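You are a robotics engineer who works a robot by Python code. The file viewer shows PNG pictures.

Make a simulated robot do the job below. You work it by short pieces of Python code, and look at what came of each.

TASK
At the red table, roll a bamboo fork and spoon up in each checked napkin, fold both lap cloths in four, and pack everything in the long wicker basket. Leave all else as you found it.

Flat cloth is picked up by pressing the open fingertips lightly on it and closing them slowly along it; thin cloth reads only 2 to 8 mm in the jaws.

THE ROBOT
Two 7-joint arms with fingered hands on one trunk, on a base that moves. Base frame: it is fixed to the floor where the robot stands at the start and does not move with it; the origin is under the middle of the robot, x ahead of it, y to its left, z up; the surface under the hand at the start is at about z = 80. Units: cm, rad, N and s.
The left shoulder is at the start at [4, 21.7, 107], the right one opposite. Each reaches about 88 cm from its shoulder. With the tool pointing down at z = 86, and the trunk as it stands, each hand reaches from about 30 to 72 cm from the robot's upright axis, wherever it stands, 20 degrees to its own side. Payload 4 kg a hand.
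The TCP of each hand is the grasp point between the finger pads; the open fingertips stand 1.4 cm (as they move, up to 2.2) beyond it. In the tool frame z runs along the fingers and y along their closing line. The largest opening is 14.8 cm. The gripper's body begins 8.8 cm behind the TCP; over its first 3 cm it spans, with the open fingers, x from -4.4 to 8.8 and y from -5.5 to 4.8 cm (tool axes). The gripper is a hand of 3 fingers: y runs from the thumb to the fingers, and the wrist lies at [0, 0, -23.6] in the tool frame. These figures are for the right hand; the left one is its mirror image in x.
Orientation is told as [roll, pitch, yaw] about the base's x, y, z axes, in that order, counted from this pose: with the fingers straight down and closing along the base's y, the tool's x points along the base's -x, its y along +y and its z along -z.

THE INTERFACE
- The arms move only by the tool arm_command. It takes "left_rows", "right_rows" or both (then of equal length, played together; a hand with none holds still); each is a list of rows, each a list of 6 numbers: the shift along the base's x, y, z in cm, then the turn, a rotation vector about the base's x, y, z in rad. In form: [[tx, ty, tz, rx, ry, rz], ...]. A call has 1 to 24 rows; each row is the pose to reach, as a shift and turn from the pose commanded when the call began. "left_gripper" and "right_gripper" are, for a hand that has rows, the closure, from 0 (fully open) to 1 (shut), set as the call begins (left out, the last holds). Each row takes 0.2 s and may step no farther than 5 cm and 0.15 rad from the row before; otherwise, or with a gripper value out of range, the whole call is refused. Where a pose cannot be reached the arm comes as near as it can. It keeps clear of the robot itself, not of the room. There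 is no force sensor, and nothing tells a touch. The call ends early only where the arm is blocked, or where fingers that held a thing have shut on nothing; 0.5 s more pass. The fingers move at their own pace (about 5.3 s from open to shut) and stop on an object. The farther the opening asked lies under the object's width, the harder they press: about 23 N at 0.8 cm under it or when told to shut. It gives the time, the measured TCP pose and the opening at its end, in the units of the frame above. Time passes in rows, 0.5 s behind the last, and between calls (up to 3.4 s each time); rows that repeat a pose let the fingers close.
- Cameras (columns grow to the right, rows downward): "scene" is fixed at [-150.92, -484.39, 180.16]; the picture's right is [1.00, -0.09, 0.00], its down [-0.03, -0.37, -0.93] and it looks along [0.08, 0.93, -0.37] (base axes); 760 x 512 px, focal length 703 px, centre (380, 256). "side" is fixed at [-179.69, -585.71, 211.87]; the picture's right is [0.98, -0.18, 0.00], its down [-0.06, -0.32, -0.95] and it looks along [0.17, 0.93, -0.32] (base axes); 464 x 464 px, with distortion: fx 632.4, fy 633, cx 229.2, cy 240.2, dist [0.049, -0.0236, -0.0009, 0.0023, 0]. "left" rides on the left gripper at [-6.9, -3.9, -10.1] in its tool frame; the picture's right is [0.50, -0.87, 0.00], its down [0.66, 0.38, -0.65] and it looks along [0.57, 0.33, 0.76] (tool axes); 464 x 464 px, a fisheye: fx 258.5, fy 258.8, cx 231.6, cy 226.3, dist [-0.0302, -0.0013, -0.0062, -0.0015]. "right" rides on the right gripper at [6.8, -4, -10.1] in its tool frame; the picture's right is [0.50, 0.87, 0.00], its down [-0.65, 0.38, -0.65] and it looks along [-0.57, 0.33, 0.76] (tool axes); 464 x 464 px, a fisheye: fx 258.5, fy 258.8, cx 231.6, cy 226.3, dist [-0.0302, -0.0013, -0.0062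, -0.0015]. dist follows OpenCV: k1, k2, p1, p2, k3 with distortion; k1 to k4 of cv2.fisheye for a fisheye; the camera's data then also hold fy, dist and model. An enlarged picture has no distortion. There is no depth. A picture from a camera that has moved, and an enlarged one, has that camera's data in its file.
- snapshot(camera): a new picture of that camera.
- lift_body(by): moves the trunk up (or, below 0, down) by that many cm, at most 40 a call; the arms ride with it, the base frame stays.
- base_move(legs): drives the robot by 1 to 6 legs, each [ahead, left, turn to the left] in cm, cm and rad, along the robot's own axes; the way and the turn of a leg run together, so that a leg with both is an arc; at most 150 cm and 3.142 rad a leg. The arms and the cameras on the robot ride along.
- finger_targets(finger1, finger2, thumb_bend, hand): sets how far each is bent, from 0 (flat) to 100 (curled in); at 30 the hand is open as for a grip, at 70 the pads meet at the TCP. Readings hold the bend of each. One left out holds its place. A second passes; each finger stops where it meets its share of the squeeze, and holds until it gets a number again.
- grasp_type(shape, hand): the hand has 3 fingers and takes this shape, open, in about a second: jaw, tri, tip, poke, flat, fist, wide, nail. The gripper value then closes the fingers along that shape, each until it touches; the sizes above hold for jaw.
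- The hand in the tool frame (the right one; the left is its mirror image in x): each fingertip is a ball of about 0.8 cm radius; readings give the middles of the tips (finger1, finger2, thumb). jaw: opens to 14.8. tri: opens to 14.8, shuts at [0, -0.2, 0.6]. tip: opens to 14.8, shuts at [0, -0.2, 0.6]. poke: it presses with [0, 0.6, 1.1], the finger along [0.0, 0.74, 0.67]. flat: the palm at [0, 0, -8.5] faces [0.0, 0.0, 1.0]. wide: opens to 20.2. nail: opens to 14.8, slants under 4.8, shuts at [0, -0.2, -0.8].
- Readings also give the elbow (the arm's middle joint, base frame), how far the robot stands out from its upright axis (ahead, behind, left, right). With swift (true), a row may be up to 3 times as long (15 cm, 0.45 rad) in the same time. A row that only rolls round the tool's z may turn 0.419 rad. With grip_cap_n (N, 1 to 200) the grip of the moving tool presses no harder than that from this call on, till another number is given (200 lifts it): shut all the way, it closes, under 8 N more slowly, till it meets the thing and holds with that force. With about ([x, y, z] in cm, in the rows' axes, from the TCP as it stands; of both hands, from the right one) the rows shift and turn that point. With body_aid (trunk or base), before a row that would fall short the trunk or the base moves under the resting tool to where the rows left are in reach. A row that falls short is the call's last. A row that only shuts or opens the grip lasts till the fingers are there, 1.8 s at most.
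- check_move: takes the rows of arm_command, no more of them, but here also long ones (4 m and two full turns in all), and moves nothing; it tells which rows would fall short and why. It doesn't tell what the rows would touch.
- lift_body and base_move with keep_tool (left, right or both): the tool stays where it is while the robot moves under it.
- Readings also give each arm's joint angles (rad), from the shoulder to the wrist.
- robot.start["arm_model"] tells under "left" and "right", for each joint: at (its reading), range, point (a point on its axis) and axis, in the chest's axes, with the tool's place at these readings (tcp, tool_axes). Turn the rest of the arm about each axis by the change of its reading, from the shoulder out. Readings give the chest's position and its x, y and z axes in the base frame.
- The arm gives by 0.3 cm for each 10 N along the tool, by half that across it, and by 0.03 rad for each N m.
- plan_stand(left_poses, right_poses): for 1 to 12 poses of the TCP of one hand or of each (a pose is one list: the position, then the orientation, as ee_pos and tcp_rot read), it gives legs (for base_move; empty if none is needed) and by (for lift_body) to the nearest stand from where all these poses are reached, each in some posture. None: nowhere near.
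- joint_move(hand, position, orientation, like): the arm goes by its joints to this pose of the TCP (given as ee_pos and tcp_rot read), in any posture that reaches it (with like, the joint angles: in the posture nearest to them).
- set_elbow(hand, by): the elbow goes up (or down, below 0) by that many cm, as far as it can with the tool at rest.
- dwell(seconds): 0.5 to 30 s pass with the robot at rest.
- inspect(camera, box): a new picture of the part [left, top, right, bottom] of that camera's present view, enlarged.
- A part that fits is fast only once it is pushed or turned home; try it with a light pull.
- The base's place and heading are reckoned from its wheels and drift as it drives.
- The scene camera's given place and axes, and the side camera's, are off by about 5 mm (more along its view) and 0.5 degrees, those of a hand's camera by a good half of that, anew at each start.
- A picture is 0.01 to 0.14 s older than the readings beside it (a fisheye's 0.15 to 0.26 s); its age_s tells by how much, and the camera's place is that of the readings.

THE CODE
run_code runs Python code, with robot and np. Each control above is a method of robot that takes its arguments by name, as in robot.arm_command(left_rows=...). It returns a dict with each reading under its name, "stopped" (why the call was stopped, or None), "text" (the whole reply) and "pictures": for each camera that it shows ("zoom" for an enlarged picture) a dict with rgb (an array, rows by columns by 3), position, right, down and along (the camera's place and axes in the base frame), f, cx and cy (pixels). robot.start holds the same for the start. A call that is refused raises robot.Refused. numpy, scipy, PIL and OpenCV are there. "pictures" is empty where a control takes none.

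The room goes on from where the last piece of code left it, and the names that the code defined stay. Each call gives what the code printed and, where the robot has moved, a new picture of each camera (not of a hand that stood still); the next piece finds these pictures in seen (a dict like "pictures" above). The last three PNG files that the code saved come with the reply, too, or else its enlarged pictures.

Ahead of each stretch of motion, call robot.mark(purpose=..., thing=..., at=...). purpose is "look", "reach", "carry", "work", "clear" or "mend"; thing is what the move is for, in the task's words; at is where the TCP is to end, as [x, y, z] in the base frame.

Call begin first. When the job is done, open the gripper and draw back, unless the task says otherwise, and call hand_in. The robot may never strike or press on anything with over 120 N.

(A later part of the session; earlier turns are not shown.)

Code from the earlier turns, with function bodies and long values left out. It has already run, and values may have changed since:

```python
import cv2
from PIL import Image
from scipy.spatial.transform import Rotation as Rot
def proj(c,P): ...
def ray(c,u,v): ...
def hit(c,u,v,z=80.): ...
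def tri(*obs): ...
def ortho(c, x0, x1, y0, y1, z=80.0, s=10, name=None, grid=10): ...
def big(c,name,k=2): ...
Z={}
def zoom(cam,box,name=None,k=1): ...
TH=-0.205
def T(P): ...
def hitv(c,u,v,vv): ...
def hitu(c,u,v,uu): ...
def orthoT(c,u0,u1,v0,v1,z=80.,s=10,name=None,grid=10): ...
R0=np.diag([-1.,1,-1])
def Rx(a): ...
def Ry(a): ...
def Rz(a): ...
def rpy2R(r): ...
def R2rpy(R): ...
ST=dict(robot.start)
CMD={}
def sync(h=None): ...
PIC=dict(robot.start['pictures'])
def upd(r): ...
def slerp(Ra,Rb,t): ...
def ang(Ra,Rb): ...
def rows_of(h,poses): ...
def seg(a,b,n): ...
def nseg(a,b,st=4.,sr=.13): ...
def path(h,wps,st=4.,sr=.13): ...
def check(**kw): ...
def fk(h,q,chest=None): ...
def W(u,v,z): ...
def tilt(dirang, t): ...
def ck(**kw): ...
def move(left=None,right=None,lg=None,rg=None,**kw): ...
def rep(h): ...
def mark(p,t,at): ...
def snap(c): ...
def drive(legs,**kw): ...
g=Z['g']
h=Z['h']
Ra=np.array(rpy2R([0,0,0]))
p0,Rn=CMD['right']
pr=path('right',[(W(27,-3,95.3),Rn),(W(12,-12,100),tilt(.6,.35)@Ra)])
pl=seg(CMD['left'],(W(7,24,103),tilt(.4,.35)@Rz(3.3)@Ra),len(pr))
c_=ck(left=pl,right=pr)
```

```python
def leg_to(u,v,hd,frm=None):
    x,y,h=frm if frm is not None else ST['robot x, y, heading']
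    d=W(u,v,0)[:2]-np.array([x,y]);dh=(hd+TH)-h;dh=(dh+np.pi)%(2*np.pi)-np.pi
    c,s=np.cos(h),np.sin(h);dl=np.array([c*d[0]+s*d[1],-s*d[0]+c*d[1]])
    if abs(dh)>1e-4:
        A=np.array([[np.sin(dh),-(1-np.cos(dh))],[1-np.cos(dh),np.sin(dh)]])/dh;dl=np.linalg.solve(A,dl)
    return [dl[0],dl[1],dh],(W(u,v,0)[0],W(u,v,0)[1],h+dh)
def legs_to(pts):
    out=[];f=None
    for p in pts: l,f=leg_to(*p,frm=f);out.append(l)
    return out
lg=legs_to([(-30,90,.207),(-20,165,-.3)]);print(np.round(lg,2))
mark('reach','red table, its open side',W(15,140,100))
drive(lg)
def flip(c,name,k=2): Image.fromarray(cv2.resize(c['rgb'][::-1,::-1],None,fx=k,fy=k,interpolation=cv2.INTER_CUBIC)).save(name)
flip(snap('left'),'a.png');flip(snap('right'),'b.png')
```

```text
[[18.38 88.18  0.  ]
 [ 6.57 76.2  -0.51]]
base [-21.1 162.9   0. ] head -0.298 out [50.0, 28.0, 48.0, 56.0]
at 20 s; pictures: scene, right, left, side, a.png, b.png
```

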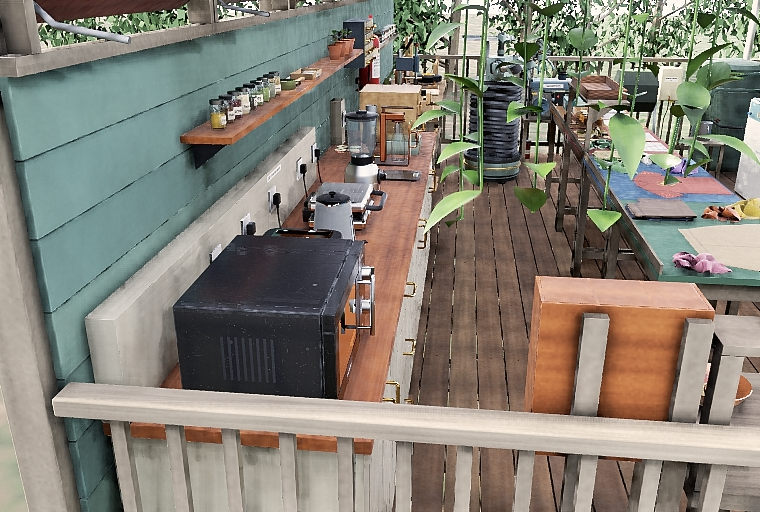

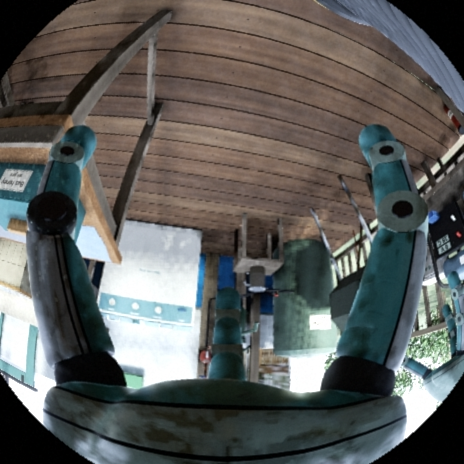

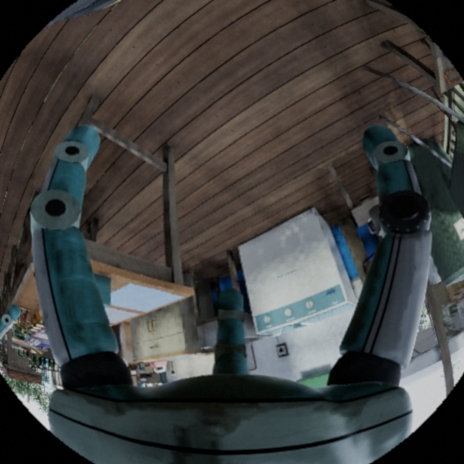

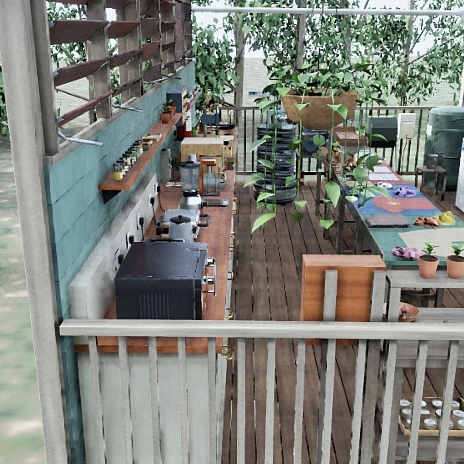

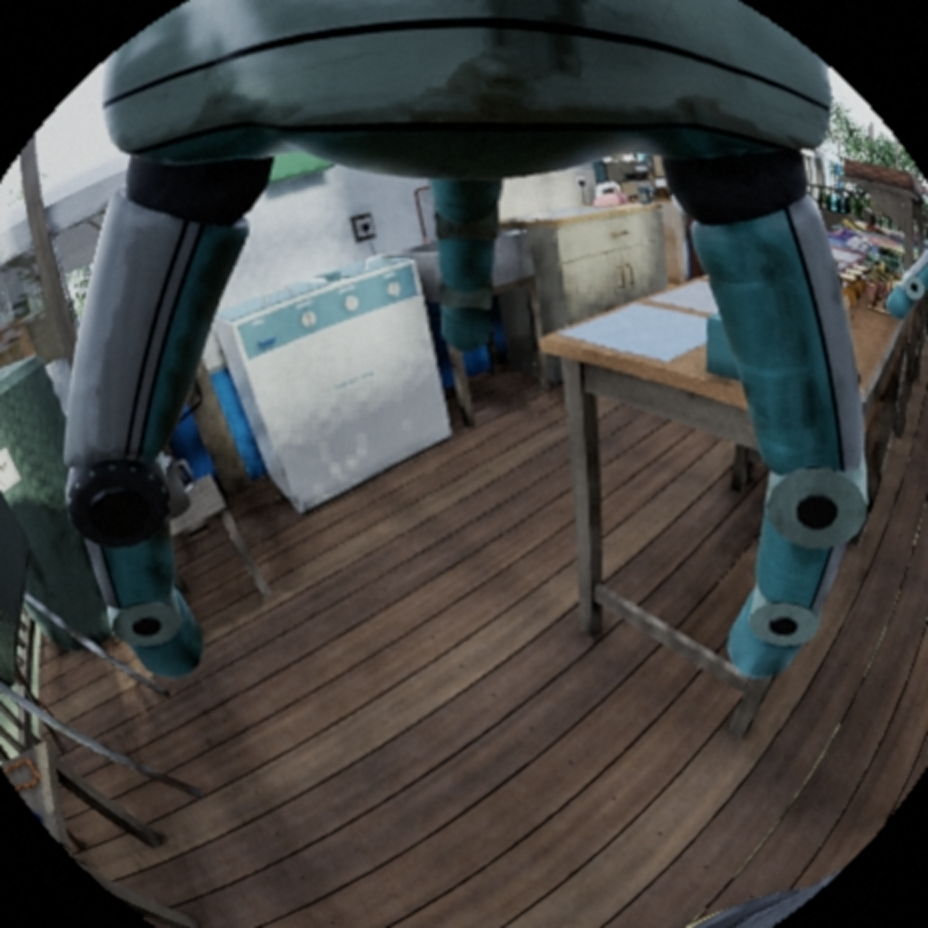

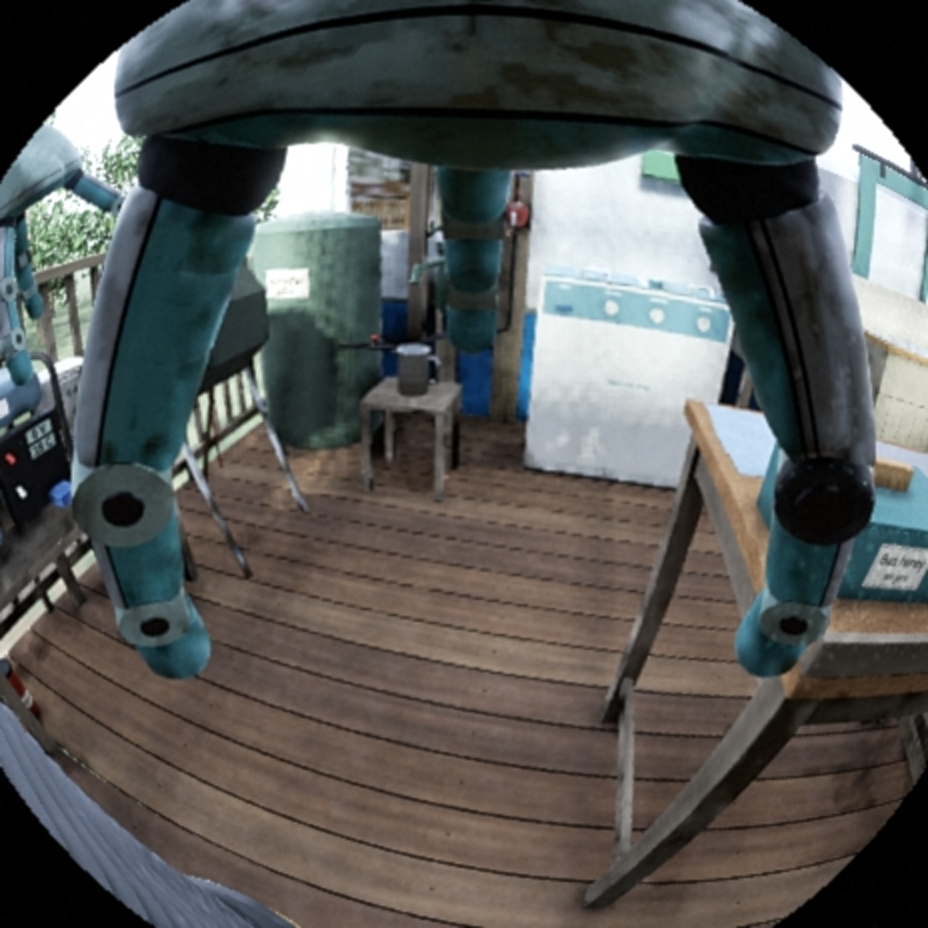

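```python
def bright(c,g=.6):
    c=dict(c);c['rgb']=(255*(c['rgb']/255.)**g).astype(np.uint8);return c
orthoT(bright(PIC['left']),-20,260,-120,300,z=0,s=2.4,name='a.png',grid=50)
orthoT(PIC['right'],-20,260,-120,300,z=0,s=2.4,name='b.png',grid=50)
def fl(x,y): return (463.5-x/2,463.5-y/2)
print('table corner',tri((PIC['left'],*fl(541,340)),(PIC['right'],*fl(688,402))))
print(T(hit(PIC['left'],*fl(541,340))),T(hit(PIC['right'],*fl(688,402))))
```

```text
table corner (array([103.5 ,  88.67,  79.08]), array([0.24, 0.24]))
[ 81.8 109.3  80. ] [ 79.8 108.8  80. ]
at 20 s; pictures: a.png, b.png
```

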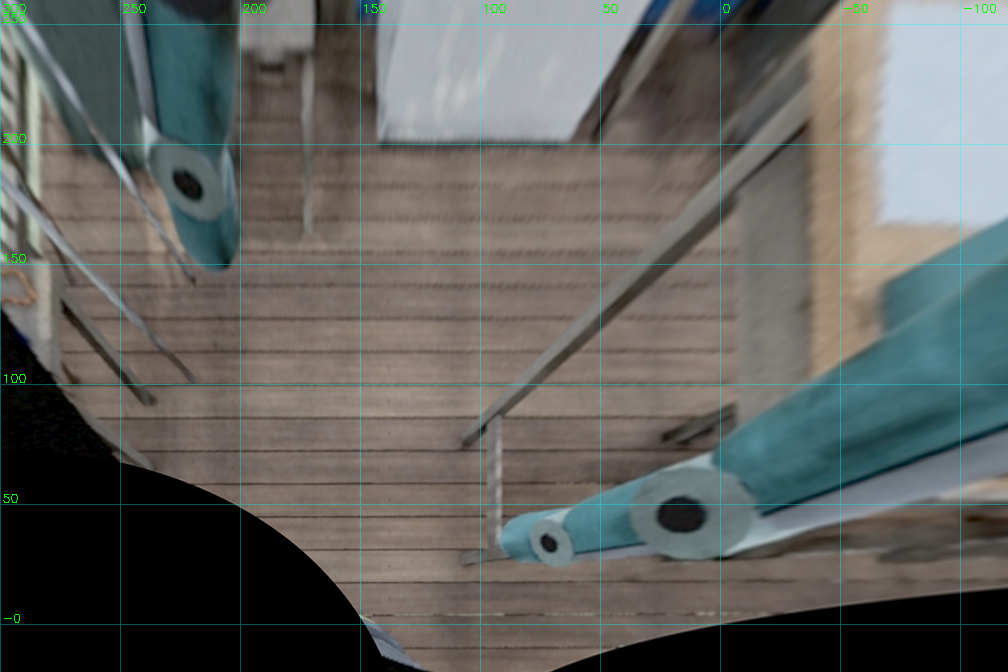

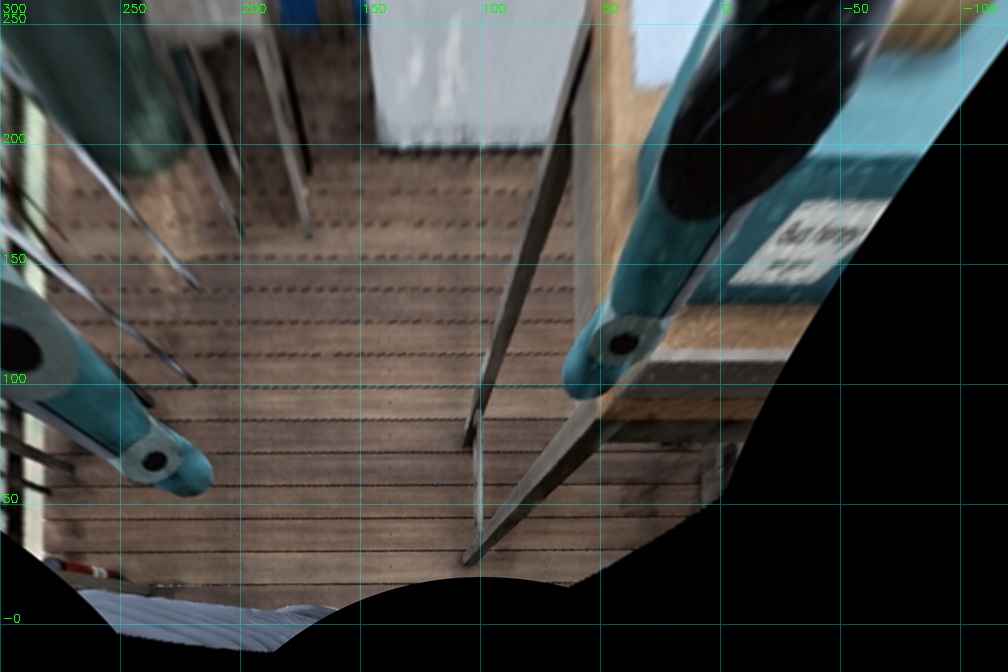

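```python
lg=legs_to([(50,160,-1.45),(105,148,-2.3),(130,95,-3.1),(121,-24,-np.pi)]);print(np.round(lg,2))
mark('reach','red table, its open side',W(80,-24,100))
drive(lg);rep('left');rep('right')
snap('left');snap('right')
orthoT(bright(PIC['left'],.75),15,95,-80,30,name='a.png',s=9)
orthoT(PIC['right'],15,95,-80,30,name='b.png',s=9)
```

```text
[[ 5.057e+01  5.572e+01 -1.150e+00]
 [-5.180e+00  5.779e+01 -8.500e-01]
 [ 5.000e-02  6.019e+01 -8.000e-01]
 [ 1.147e+01  1.188e+02 -4.000e-02]]
base [110.5 -20.8   0. ] head 3.104 out [50.0, 28.0, 49.0, 56.0]
left tcp [ 69.  -35.5 103. ] err [0. 0. 0.] 0.0 w 14.8 elbow [ 76.1 -61.2 117.1] q [1.874, 0.649, -1.239, 2.218, -2.34, 2.433, 2.367]
right tcp [ 72.9   0.6 100. ] err [0. 0. 0.] 0.0 w 14.8 elbow [ 84.1  28.7 111. ] q [1.676, 0.901, -1.045, 2.363, -2.192, 2.234, 2.255]
at 35 s; pictures: scene, right, left, side, a.png, b.png
```

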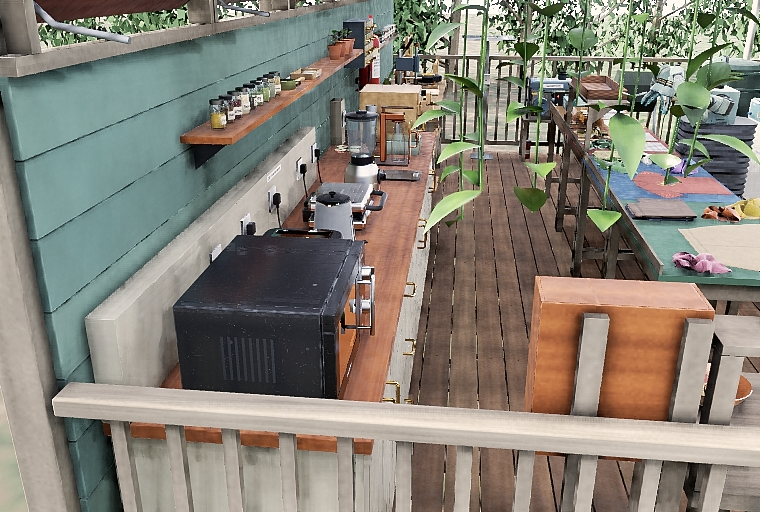

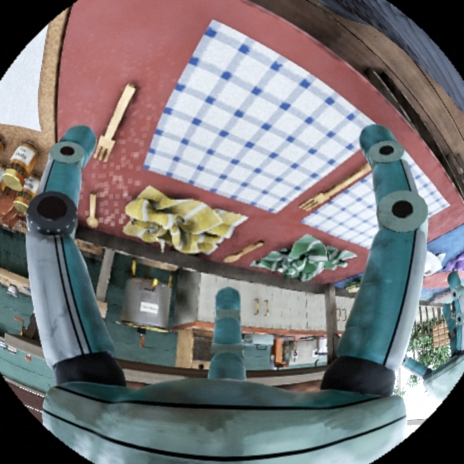

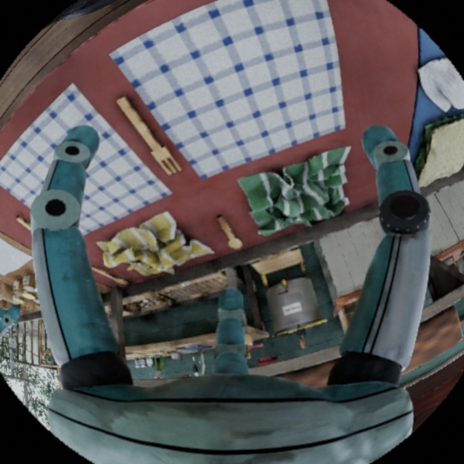

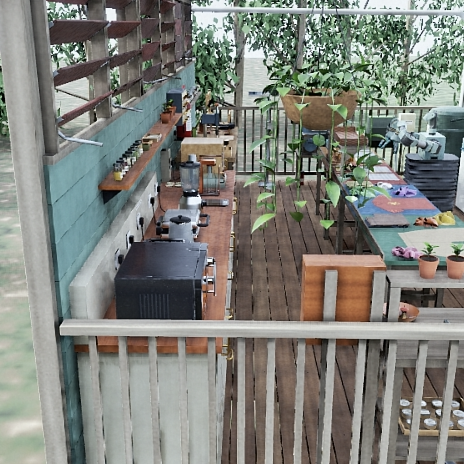

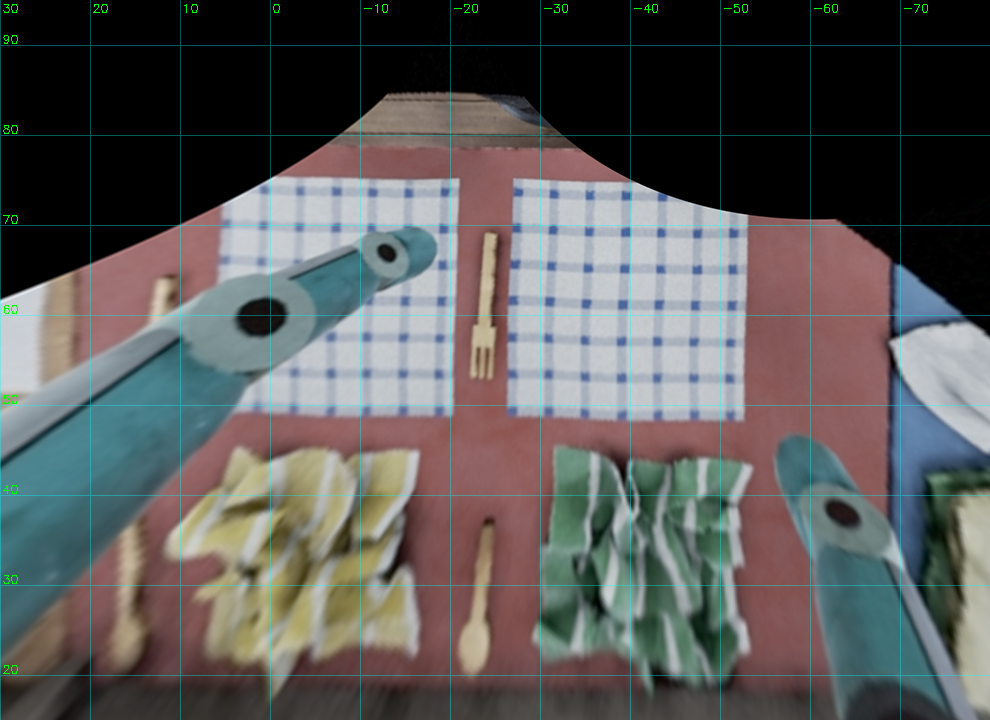

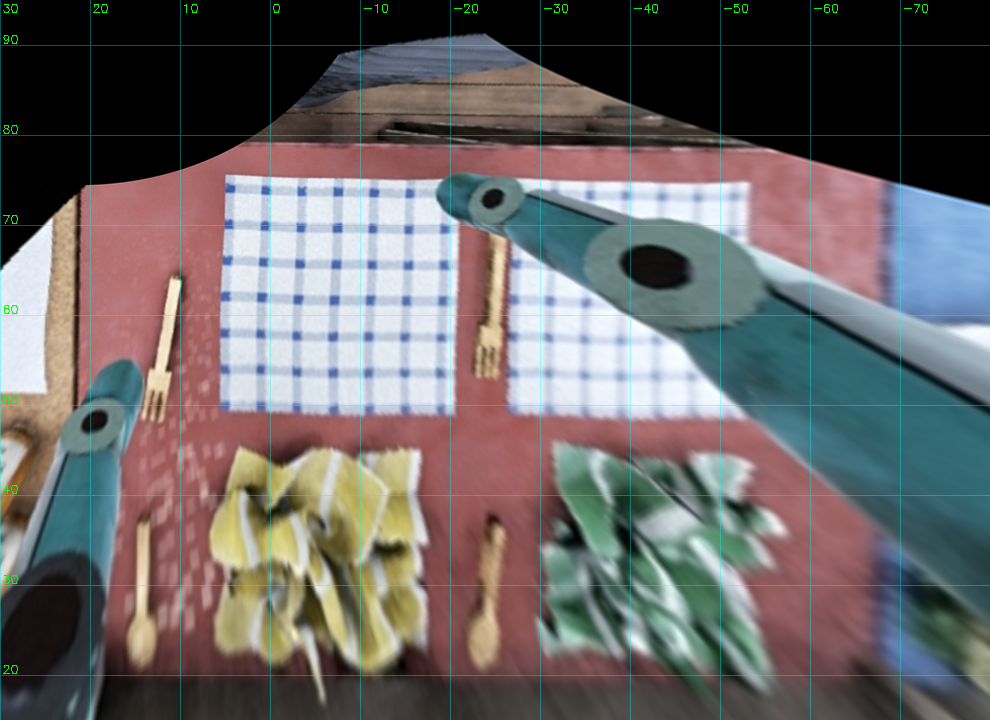

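```python
O=W(78.6,-23.7,0);TH=TH+np.pi-0.0155
U=np.array([np.cos(TH),np.sin(TH),0]);V=np.array([-np.sin(TH),np.cos(TH),0]);RT=Rz(TH)
def T(P,n=1): P=np.asarray(P,float)-O;return np.array([P@U,P@V,P[2]]).round(n)
def W(u,v,z): return O+U*u+V*v+np.array([0,0,z])
def camT(c):
    c2=dict(c);c2['position']=RT.T@(np.array(c['position'])-O)
    for k in('right','down','along'): c2[k]=RT.T@np.array(c[k])
    return c2
def orthoT(c,u0,u1,v0,v1,z=80.,s=10,name=None,grid=10): return ortho(camT(c),u0,u1,v0,v1,z,s,name,grid)
x,y,h=ST['robot x, y, heading'];print(T([x,y,0]),h-TH)
Lz=robot.inspect(camera='left',box=[90,80,290,280])['pictures']['zoom']
Rzm=robot.inspect(camera='right',box=[60,70,280,290])['pictures']['zoom']
print({k:v for k,v in Lz.items() if k!='rgb'})
big(bright(Lz,.75),'a.png');big(Rzm,'b.png')
zoom('scene',[620,40,760,150],'c.png',1.4)
```

```text
[-31.9  -3.4   0. ] -0.022092653589793176
{'position': array([ 69.92, -53.62, 110.26]), 'right': array([-0.5432, -0.8204,  0.1784]), 'down': array([-0.3565,  0.4177,  0.8357]), 'along': array([-0.7601,  0.3903, -0.5195]), 'f': 470.4, 'cx': 340.1, 'cy': 351.4, 'age_s': 0.215}
at 35 s; pictures: a.png, b.png, c.png
```

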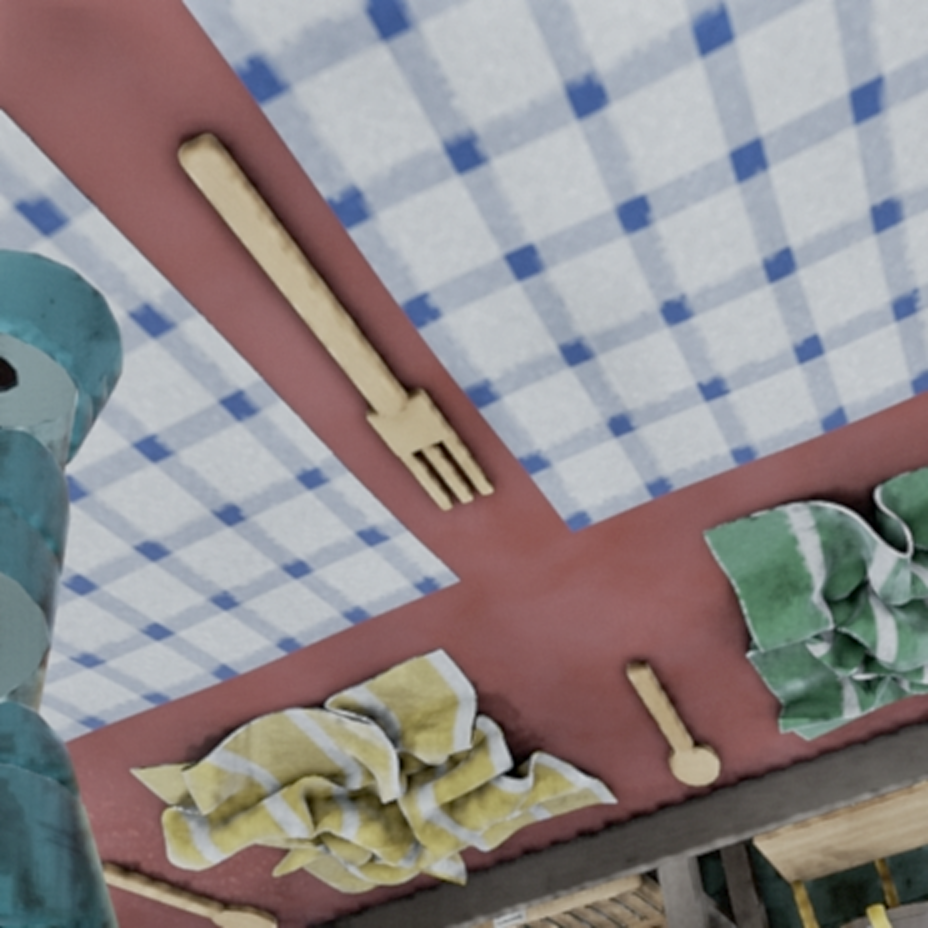

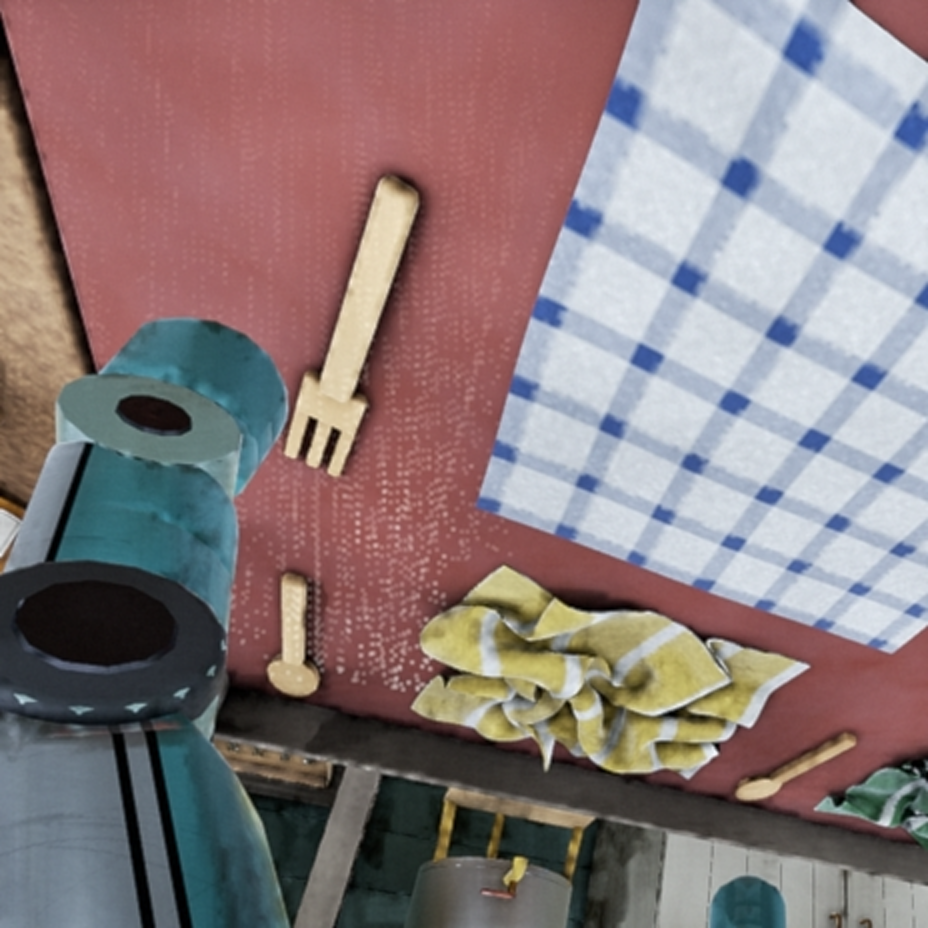

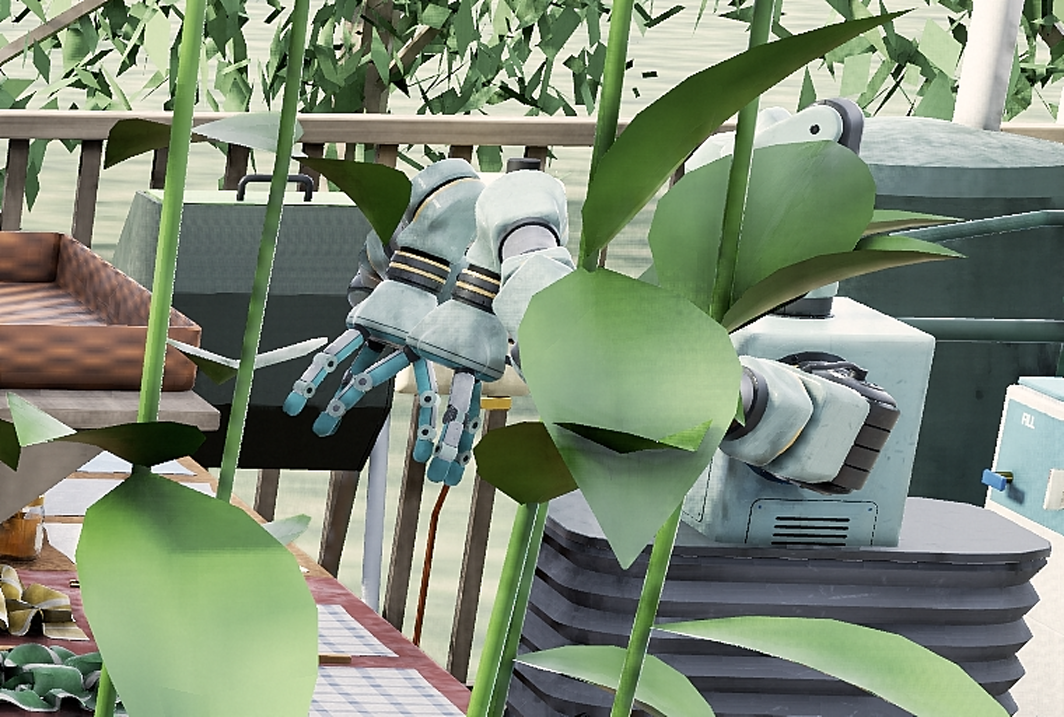

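```python
def tiles(cam,P,ts=130):
    c=snap(cam);uv=proj(c,P);ok=(uv[...,0]>=0)&(uv[...,0]<463)&(uv[...,1]>=0)&(uv[...,1]<463)
    if not ok.any(): return c,[]
    a0,b0=uv[ok].min(0);a1,b1=uv[ok].max(0);out=[]
    nx=max(1,int(np.ceil((a1-a0)/ts)));ny=max(1,int(np.ceil((b1-b0)/ts)));sz=max((a1-a0)/nx,(b1-b0)/ny)
    for i in range(nx):
        for j in range(ny):
            l=a0+i*sz;t=b0+j*sz
            m=ok&(uv[...,0]>=l-.01)&(uv[...,0]<=l+sz+.01)&(uv[...,1]>=t-.01)&(uv[...,1]<=t+sz+.01)
            if m.sum()<20: continue
            w=max(sz+16,70);l2=np.clip(l-8,0,464-w);t2=np.clip(t-8,0,464-w)
            z=robot.inspect(camera=cam,box=[int(l2),int(t2),int(l2+w),int(t2+w)])['pictures']['zoom'];out.append((z,m))
    return c,out
GAM={'left':.75,'right':1.}
def render(cam,P,ts=130):
    c,tl=tiles(cam,P,ts);uv=proj(c,P).astype(np.float32)
    im=cv2.remap(np.ascontiguousarray(c['rgb']),uv[...,0],uv[...,1],cv2.INTER_CUBIC)
    for z,m in tl:
        q=proj(z,P).astype(np.float32);ok=m&(q[...,0]>0)&(q[...,0]<463)&(q[...,1]>0)&(q[...,1]<463)
        i2=cv2.remap(np.ascontiguousarray(z['rgb']),q[...,0],q[...,1],cv2.INTER_CUBIC);im[ok]=i2[ok]
    return (255*(im/255.)**GAM[cam]).astype(np.uint8)
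def gridon(im,x0,x1,y0,y1,s,grid):
    H,Wd=im.shape[:2];ov=im.copy()
    xs=np.arange(np.ceil(x0/grid)*grid,x1+.01,grid);ys=np.arange(np.ceil(y0/grid)*grid,y1+.01,grid)
    for x in xs: r=int(round((x1-x)*s));cv2.line(ov,(0,r),(Wd,r),(0,255,255),1)
    for y in ys: q=int(round((y1-y)*s));cv2.line(ov,(q,0),(q,H),(0,255,255),1)
    im=cv2.addWeighted(im,.72,ov,.28,0)
    for x in xs: r=int(round((x1-x)*s));cv2.putText(im,'%g'%x,(2,r-2),0,.45,(0,255,0),1)
    for y in ys: q=int(round((y1-y)*s));cv2.putText(im,'%g'%y,(q+2,12),0,.45,(0,255,0),1)
    return im
def top(cam,x0,x1,y0,y1,z=80.,s=20,name=None,grid=5,ts=130):
    H=int((x1-x0)*s);Wd=int((y1-y0)*s)
    X,Y=np.meshgrid(x1-(np.arange(H)+.5)/s,y1-(np.arange(Wd)+.5)/s,indexing='ij')
    P=O+X[...,None]*U+Y[...,None]*V+np.array([0,0,z])
    im=gridon(render(cam,P,ts),x0,x1,y0,y1,s,grid)
    if name: Image.fromarray(im).save(name)
    return im
def view(cam,ctr,half,name=None,n=800,ts=130):
    # upright pinhole view from the hand camera toward table point ctr; half = half width in cm at that point
    c=snap(cam);p=np.array(c['position']);a=W(*ctr)-p;dist=np.linalg.norm(a);a/=dist
    up=np.array([0,0,1.]) if abs(a[2])<.93 else U
    r=np.cross(a,up);r/=np.linalg.norm(r);d=np.cross(a,r);f=n/2*dist/half
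    I,J=np.meshgrid(np.arange(n)-n/2,np.arange(n)-n/2,indexing='ij')
    P=p+30*(a+J[...,None]/f*r+I[...,None]/f*d)
    im=render(cam,P,ts)
    if name: Image.fromarray(im).save(name)
    return dict(position=p,right=r,down=d,along=a,f=f,cx=n/2,cy=n/2,rgb=im)
top('left',0,62,-5,47,s=16,name='a.png');top('right',0,62,-47,5,s=16,name='b.png')
VG=view('left',(45,17,82),16,'c.png')
```

```text
at 35 s; pictures: a.png, b.png, c.png
```

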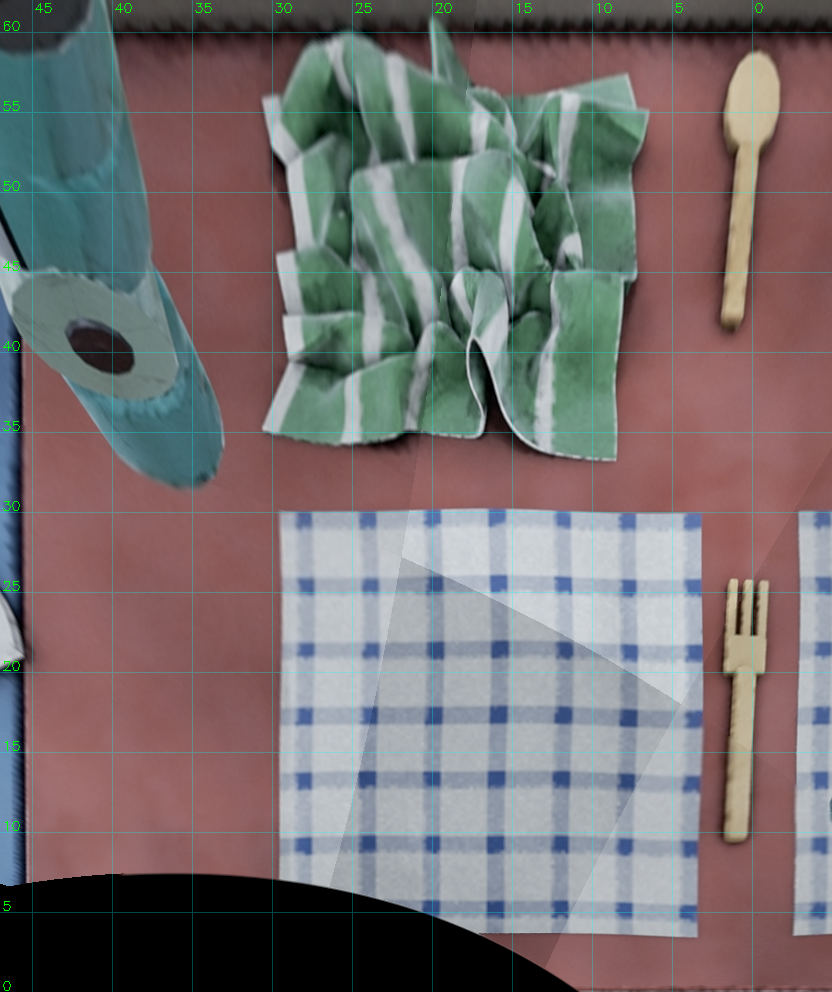

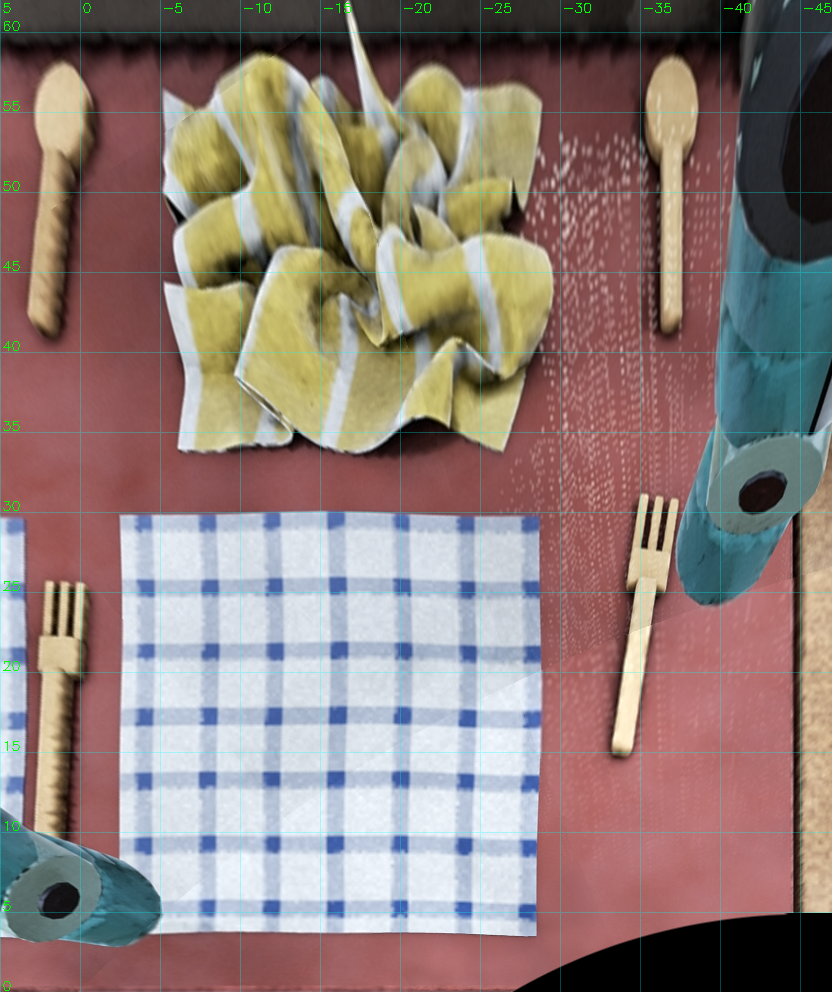

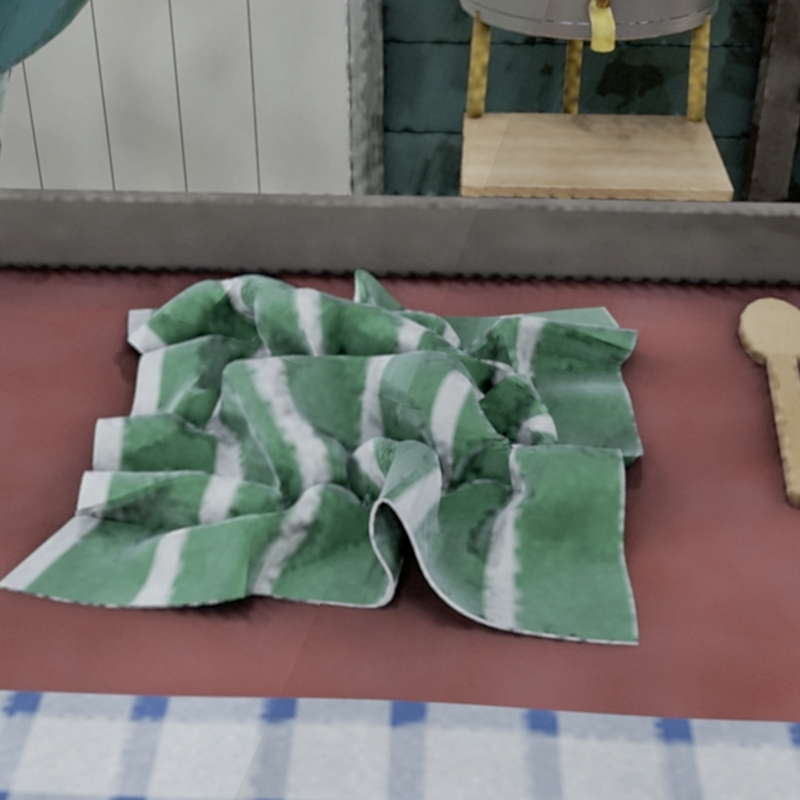

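```python
def tiltT(d,t):
    return Rot.from_rotvec(np.cross([0,0,-1],[np.cos(d),np.sin(d),0])*t).as_matrix()
def HR(h,yaw=0,t=0,d=0):
    # mirror-symmetric hand orientation in the table frame (angles as for the right hand)
    if h=='right': return RT@tiltT(d,t)@Rz(yaw)@R0
    return RT@tiltT(-d,t)@Rz(np.pi-yaw)@R0
def pose(h,p,yaw=0,t=0,d=0,off=(0,0,0)):
    R=HR(h,yaw,t,d);return (W(*p)-R@np.array(off,float),R)
def smooth(a,b,n):
    return [(a[0]+(b[0]-a[0])*s,slerp(a[1],b[1],s)) for s in [(lambda x:.5*x+.5*(3*x*x-2*x**3))((i+1)/n) for i in range(n)]]
def both(a,b,st=3.2,sr=.11,nmin=1):
    n=max(nmin,nseg(CMD['left'],a,st,sr),nseg(CMD['right'],b,st,sr));return smooth(CMD['left'],a,n),smooth(CMD['right'],b,n)
OK=['every row is in reach']
def tips(h):
    R=rpy2R(ST[h+'_tcp_rot']);return np.array([T(np.array(ST[h+'_ee_pos'])+R@np.array(q),2) for q in ST[h+'_fingertips']])
fa=pose('left',(16.4,0.9,85),yaw=.05,off=(0,-.6,0));fb=pose('right',(21.7,-34.8,85),yaw=-.147,off=(0,-.6,0))
pl,pr=both(fa,fb,nmin=16);c_=ck(left=pl,right=pr);print(len(pl),c_)
if c_==OK:
    mark('reach','bamboo forks',fb[0]);move(left=pl,right=pr,lg=.68,rg=.68)
    print(ST['left_fingertips'],ST['right_fingertips'],ST['right_bend'])
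    top('left',5,32,-10,10,z=80.8,s=30,name='a.png',grid=2);top('right',10,37,-45,-25,z=80.8,s=30,name='b.png',grid=2)
```

```text
16 ['every row is in reach']
left tcp [16.3  0.3 85. ] err [ 0.03 -0.01 -0.01] 0.004 w 4.78 elbow [  7.9  26.9 104.5] q [1.489, 0.339, -1.398, 1.712, -2.368, 2.133, 2.169]
right tcp [ 21.8 -34.2  85. ] err [-0.04 -0.04  0.01] 0.002 w 4.83 elbow [ -1.5 -49.6 105.7] q [1.508, 0.798, -1.407, 1.529, -2.327, 2.075, 1.716]
[[-2.69, 1.6, 0.58], [2.72, 1.64, 0.64], [0.01, -3.17, 0.57]] [[2.78, 1.58, 0.58], [-2.84, 1.59, 0.64], [0.02, -3.15, 0.62]] [57.0, 57.0, 57.0]
at 40 s; pictures: scene, right, left, side, a.png, b.png
```

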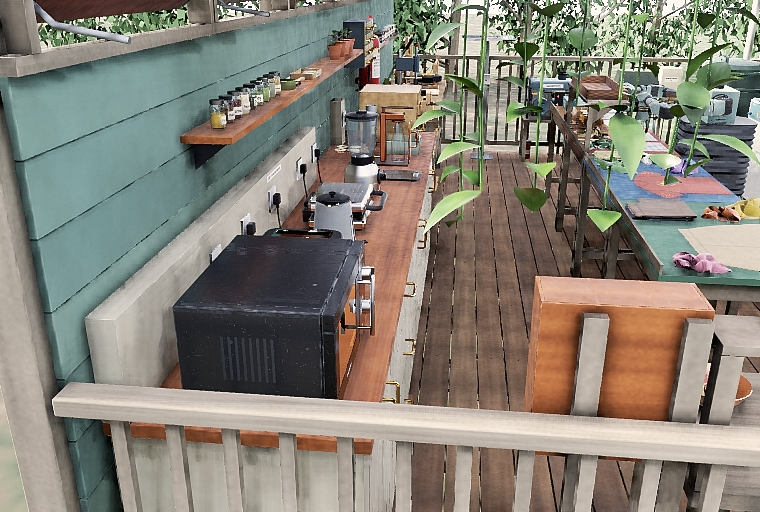

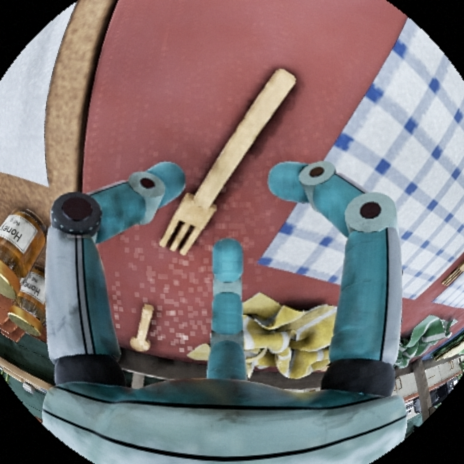

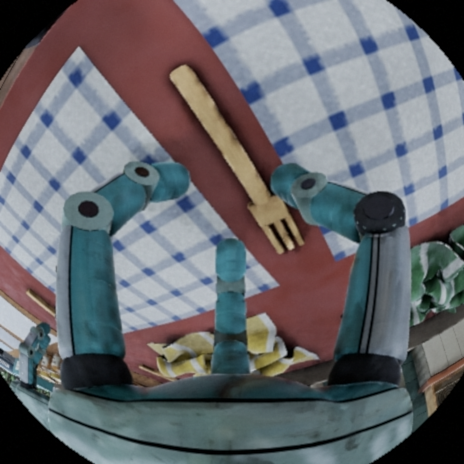

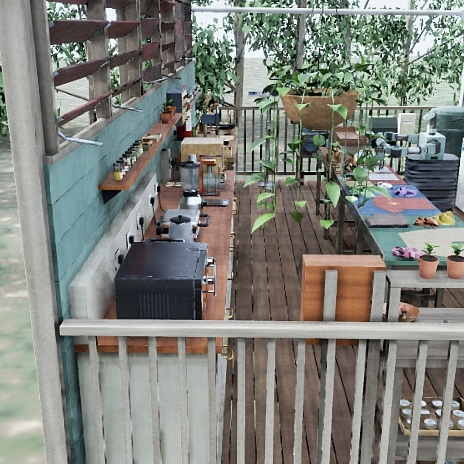

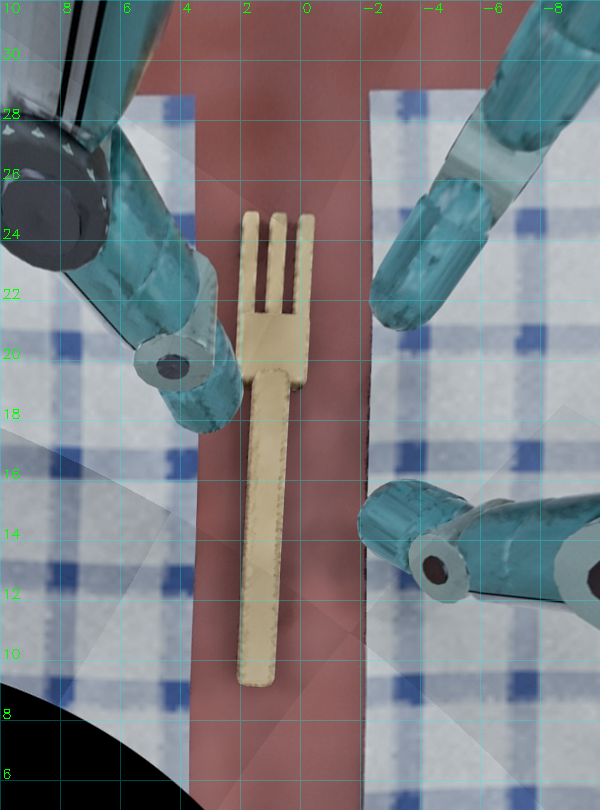

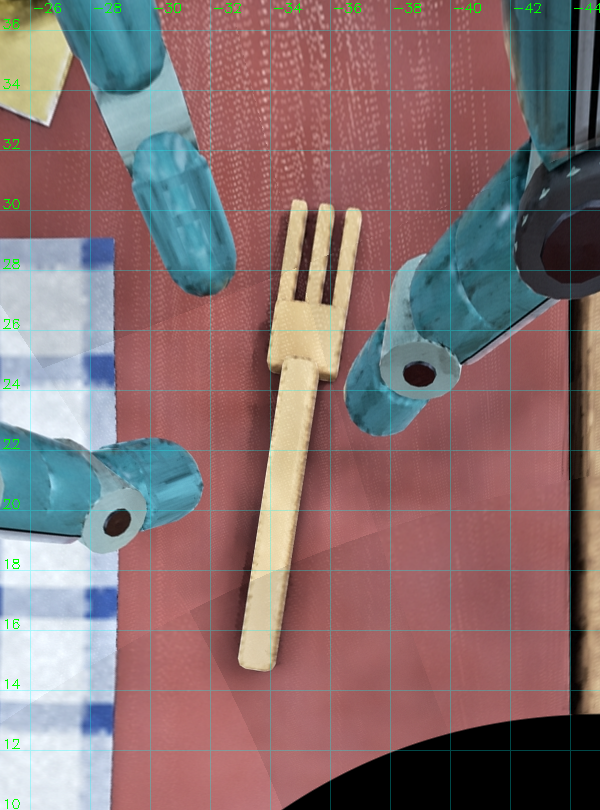

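```python
fa=pose('left',(16.1,1.17,81.4),yaw=.05,off=(0,-.55,0));fb=pose('right',(21.5,-34.52,81.4),yaw=-.14,off=(0,-.55,0))
pl,pr=both(fa,fb,nmin=5)
mark('reach','bamboo forks',fb[0]);move(left=pl,right=pr,lg=.775,rg=.775)
print(tips('left'),tips('right'))
move(left=[fa]*6,right=[fb]*6,lg=1,rg=1,grip_cap_n=10)
print(tips('left'),tips('right'),ST['left_bend'],ST['right_bend'])
```

```text
left tcp [16.   0.7 81.5] err [ 0.02 -0.08  0.14] 0.006 w 3.4 elbow [  7.6  27.3 102.1] q [1.421, 0.353, -1.415, 1.728, -2.407, 2.084, 2.194]
right tcp [ 21.6 -33.8  81.9] err [-0.04 -0.19  0.48] 0.006 w 3.51 elbow [ -1.6 -49.5 103.7] q [1.435, 0.794, -1.395, 1.534, -2.334, 2.014, 1.744]
[[13.98 -0.37 80.94]
 [18.03 -0.62 80.95]
 [16.21  3.21 81.01]] [[ 19.76 -32.42  81.47]
 [ 23.89 -32.81  81.24]
 [ 21.29 -36.27  81.25]]
left tcp [16.   0.7 81.5] err [ 0.04 -0.12  0.11] 0.004 w 1.59 elbow [  7.6  27.3 102.1] q [1.421, 0.353, -1.417, 1.73, -2.407, 2.084, 2.196]
right tcp [ 21.7 -33.8  81.9] err [-0.15 -0.13  0.53] 0.008 w 0.0 elbow [ -1.6 -49.7 103.7] q [1.436, 0.798, -1.395, 1.541, -2.339, 2.011, 1.749]
[[15.45  0.25 81.17]
 [16.54  0.1  81.21]
 [16.12  2.44 80.98]] [[ 21.15 -33.27  81.49]
 [ 22.27 -33.49  81.33]
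 [ 21.6  -34.34  81.35]] [71.0, 71.0, 64.0] [70.0, 70.0, 70.0]
at 45 s; pictures: scene, right, left, side
```

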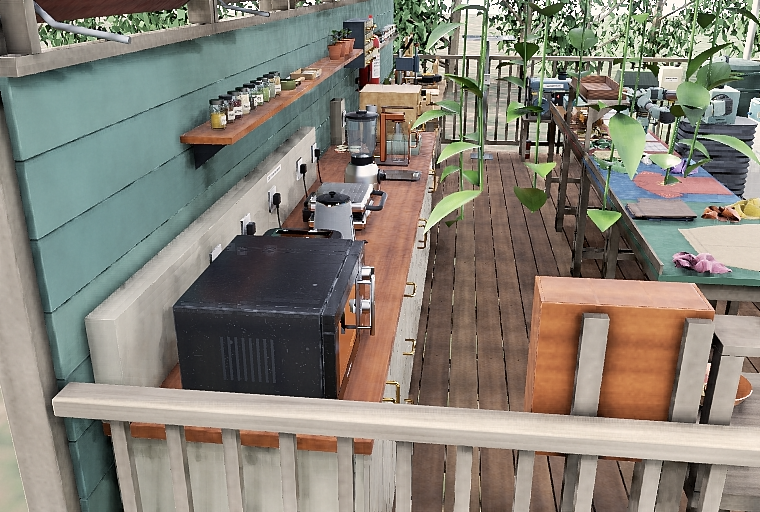

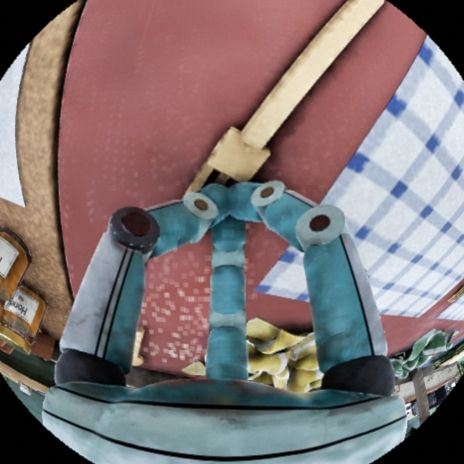

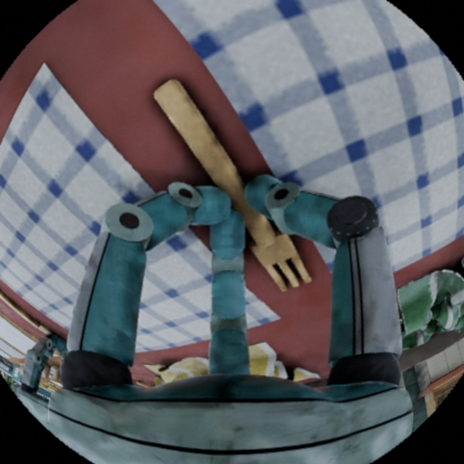

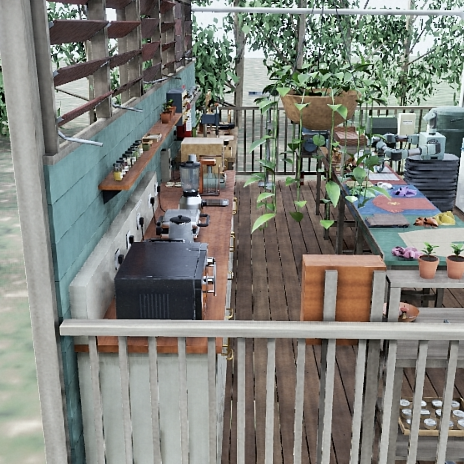

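```python
top('right',2,30,-45,-25,z=80.6,s=30,name='a.png',grid=2)
zoom('right',[160,110,300,250],'b.png',1.7);zoom('left',[160,130,320,290],'c.png',1.7)
print(ST['chest position'],ST['chest axes'],ST['right_fingertips'],ST['left_fingertips'])
```

```text
[103.96, -43.03, 106.94] [[-0.9706, 0.2408, -0.0017], [-0.2408, -0.9706, 0.0001], [-0.0016, 0.0005, 1.0]] [[0.61, 0.47, 0.44], [-0.52, 0.4, 0.6], [0.02, -0.53, 0.58]] [[-0.54, 0.5, 0.34], [0.56, 0.6, 0.3], [0.03, -1.72, 0.53]]
at 45 s; pictures: a.png, b.png, c.png
```

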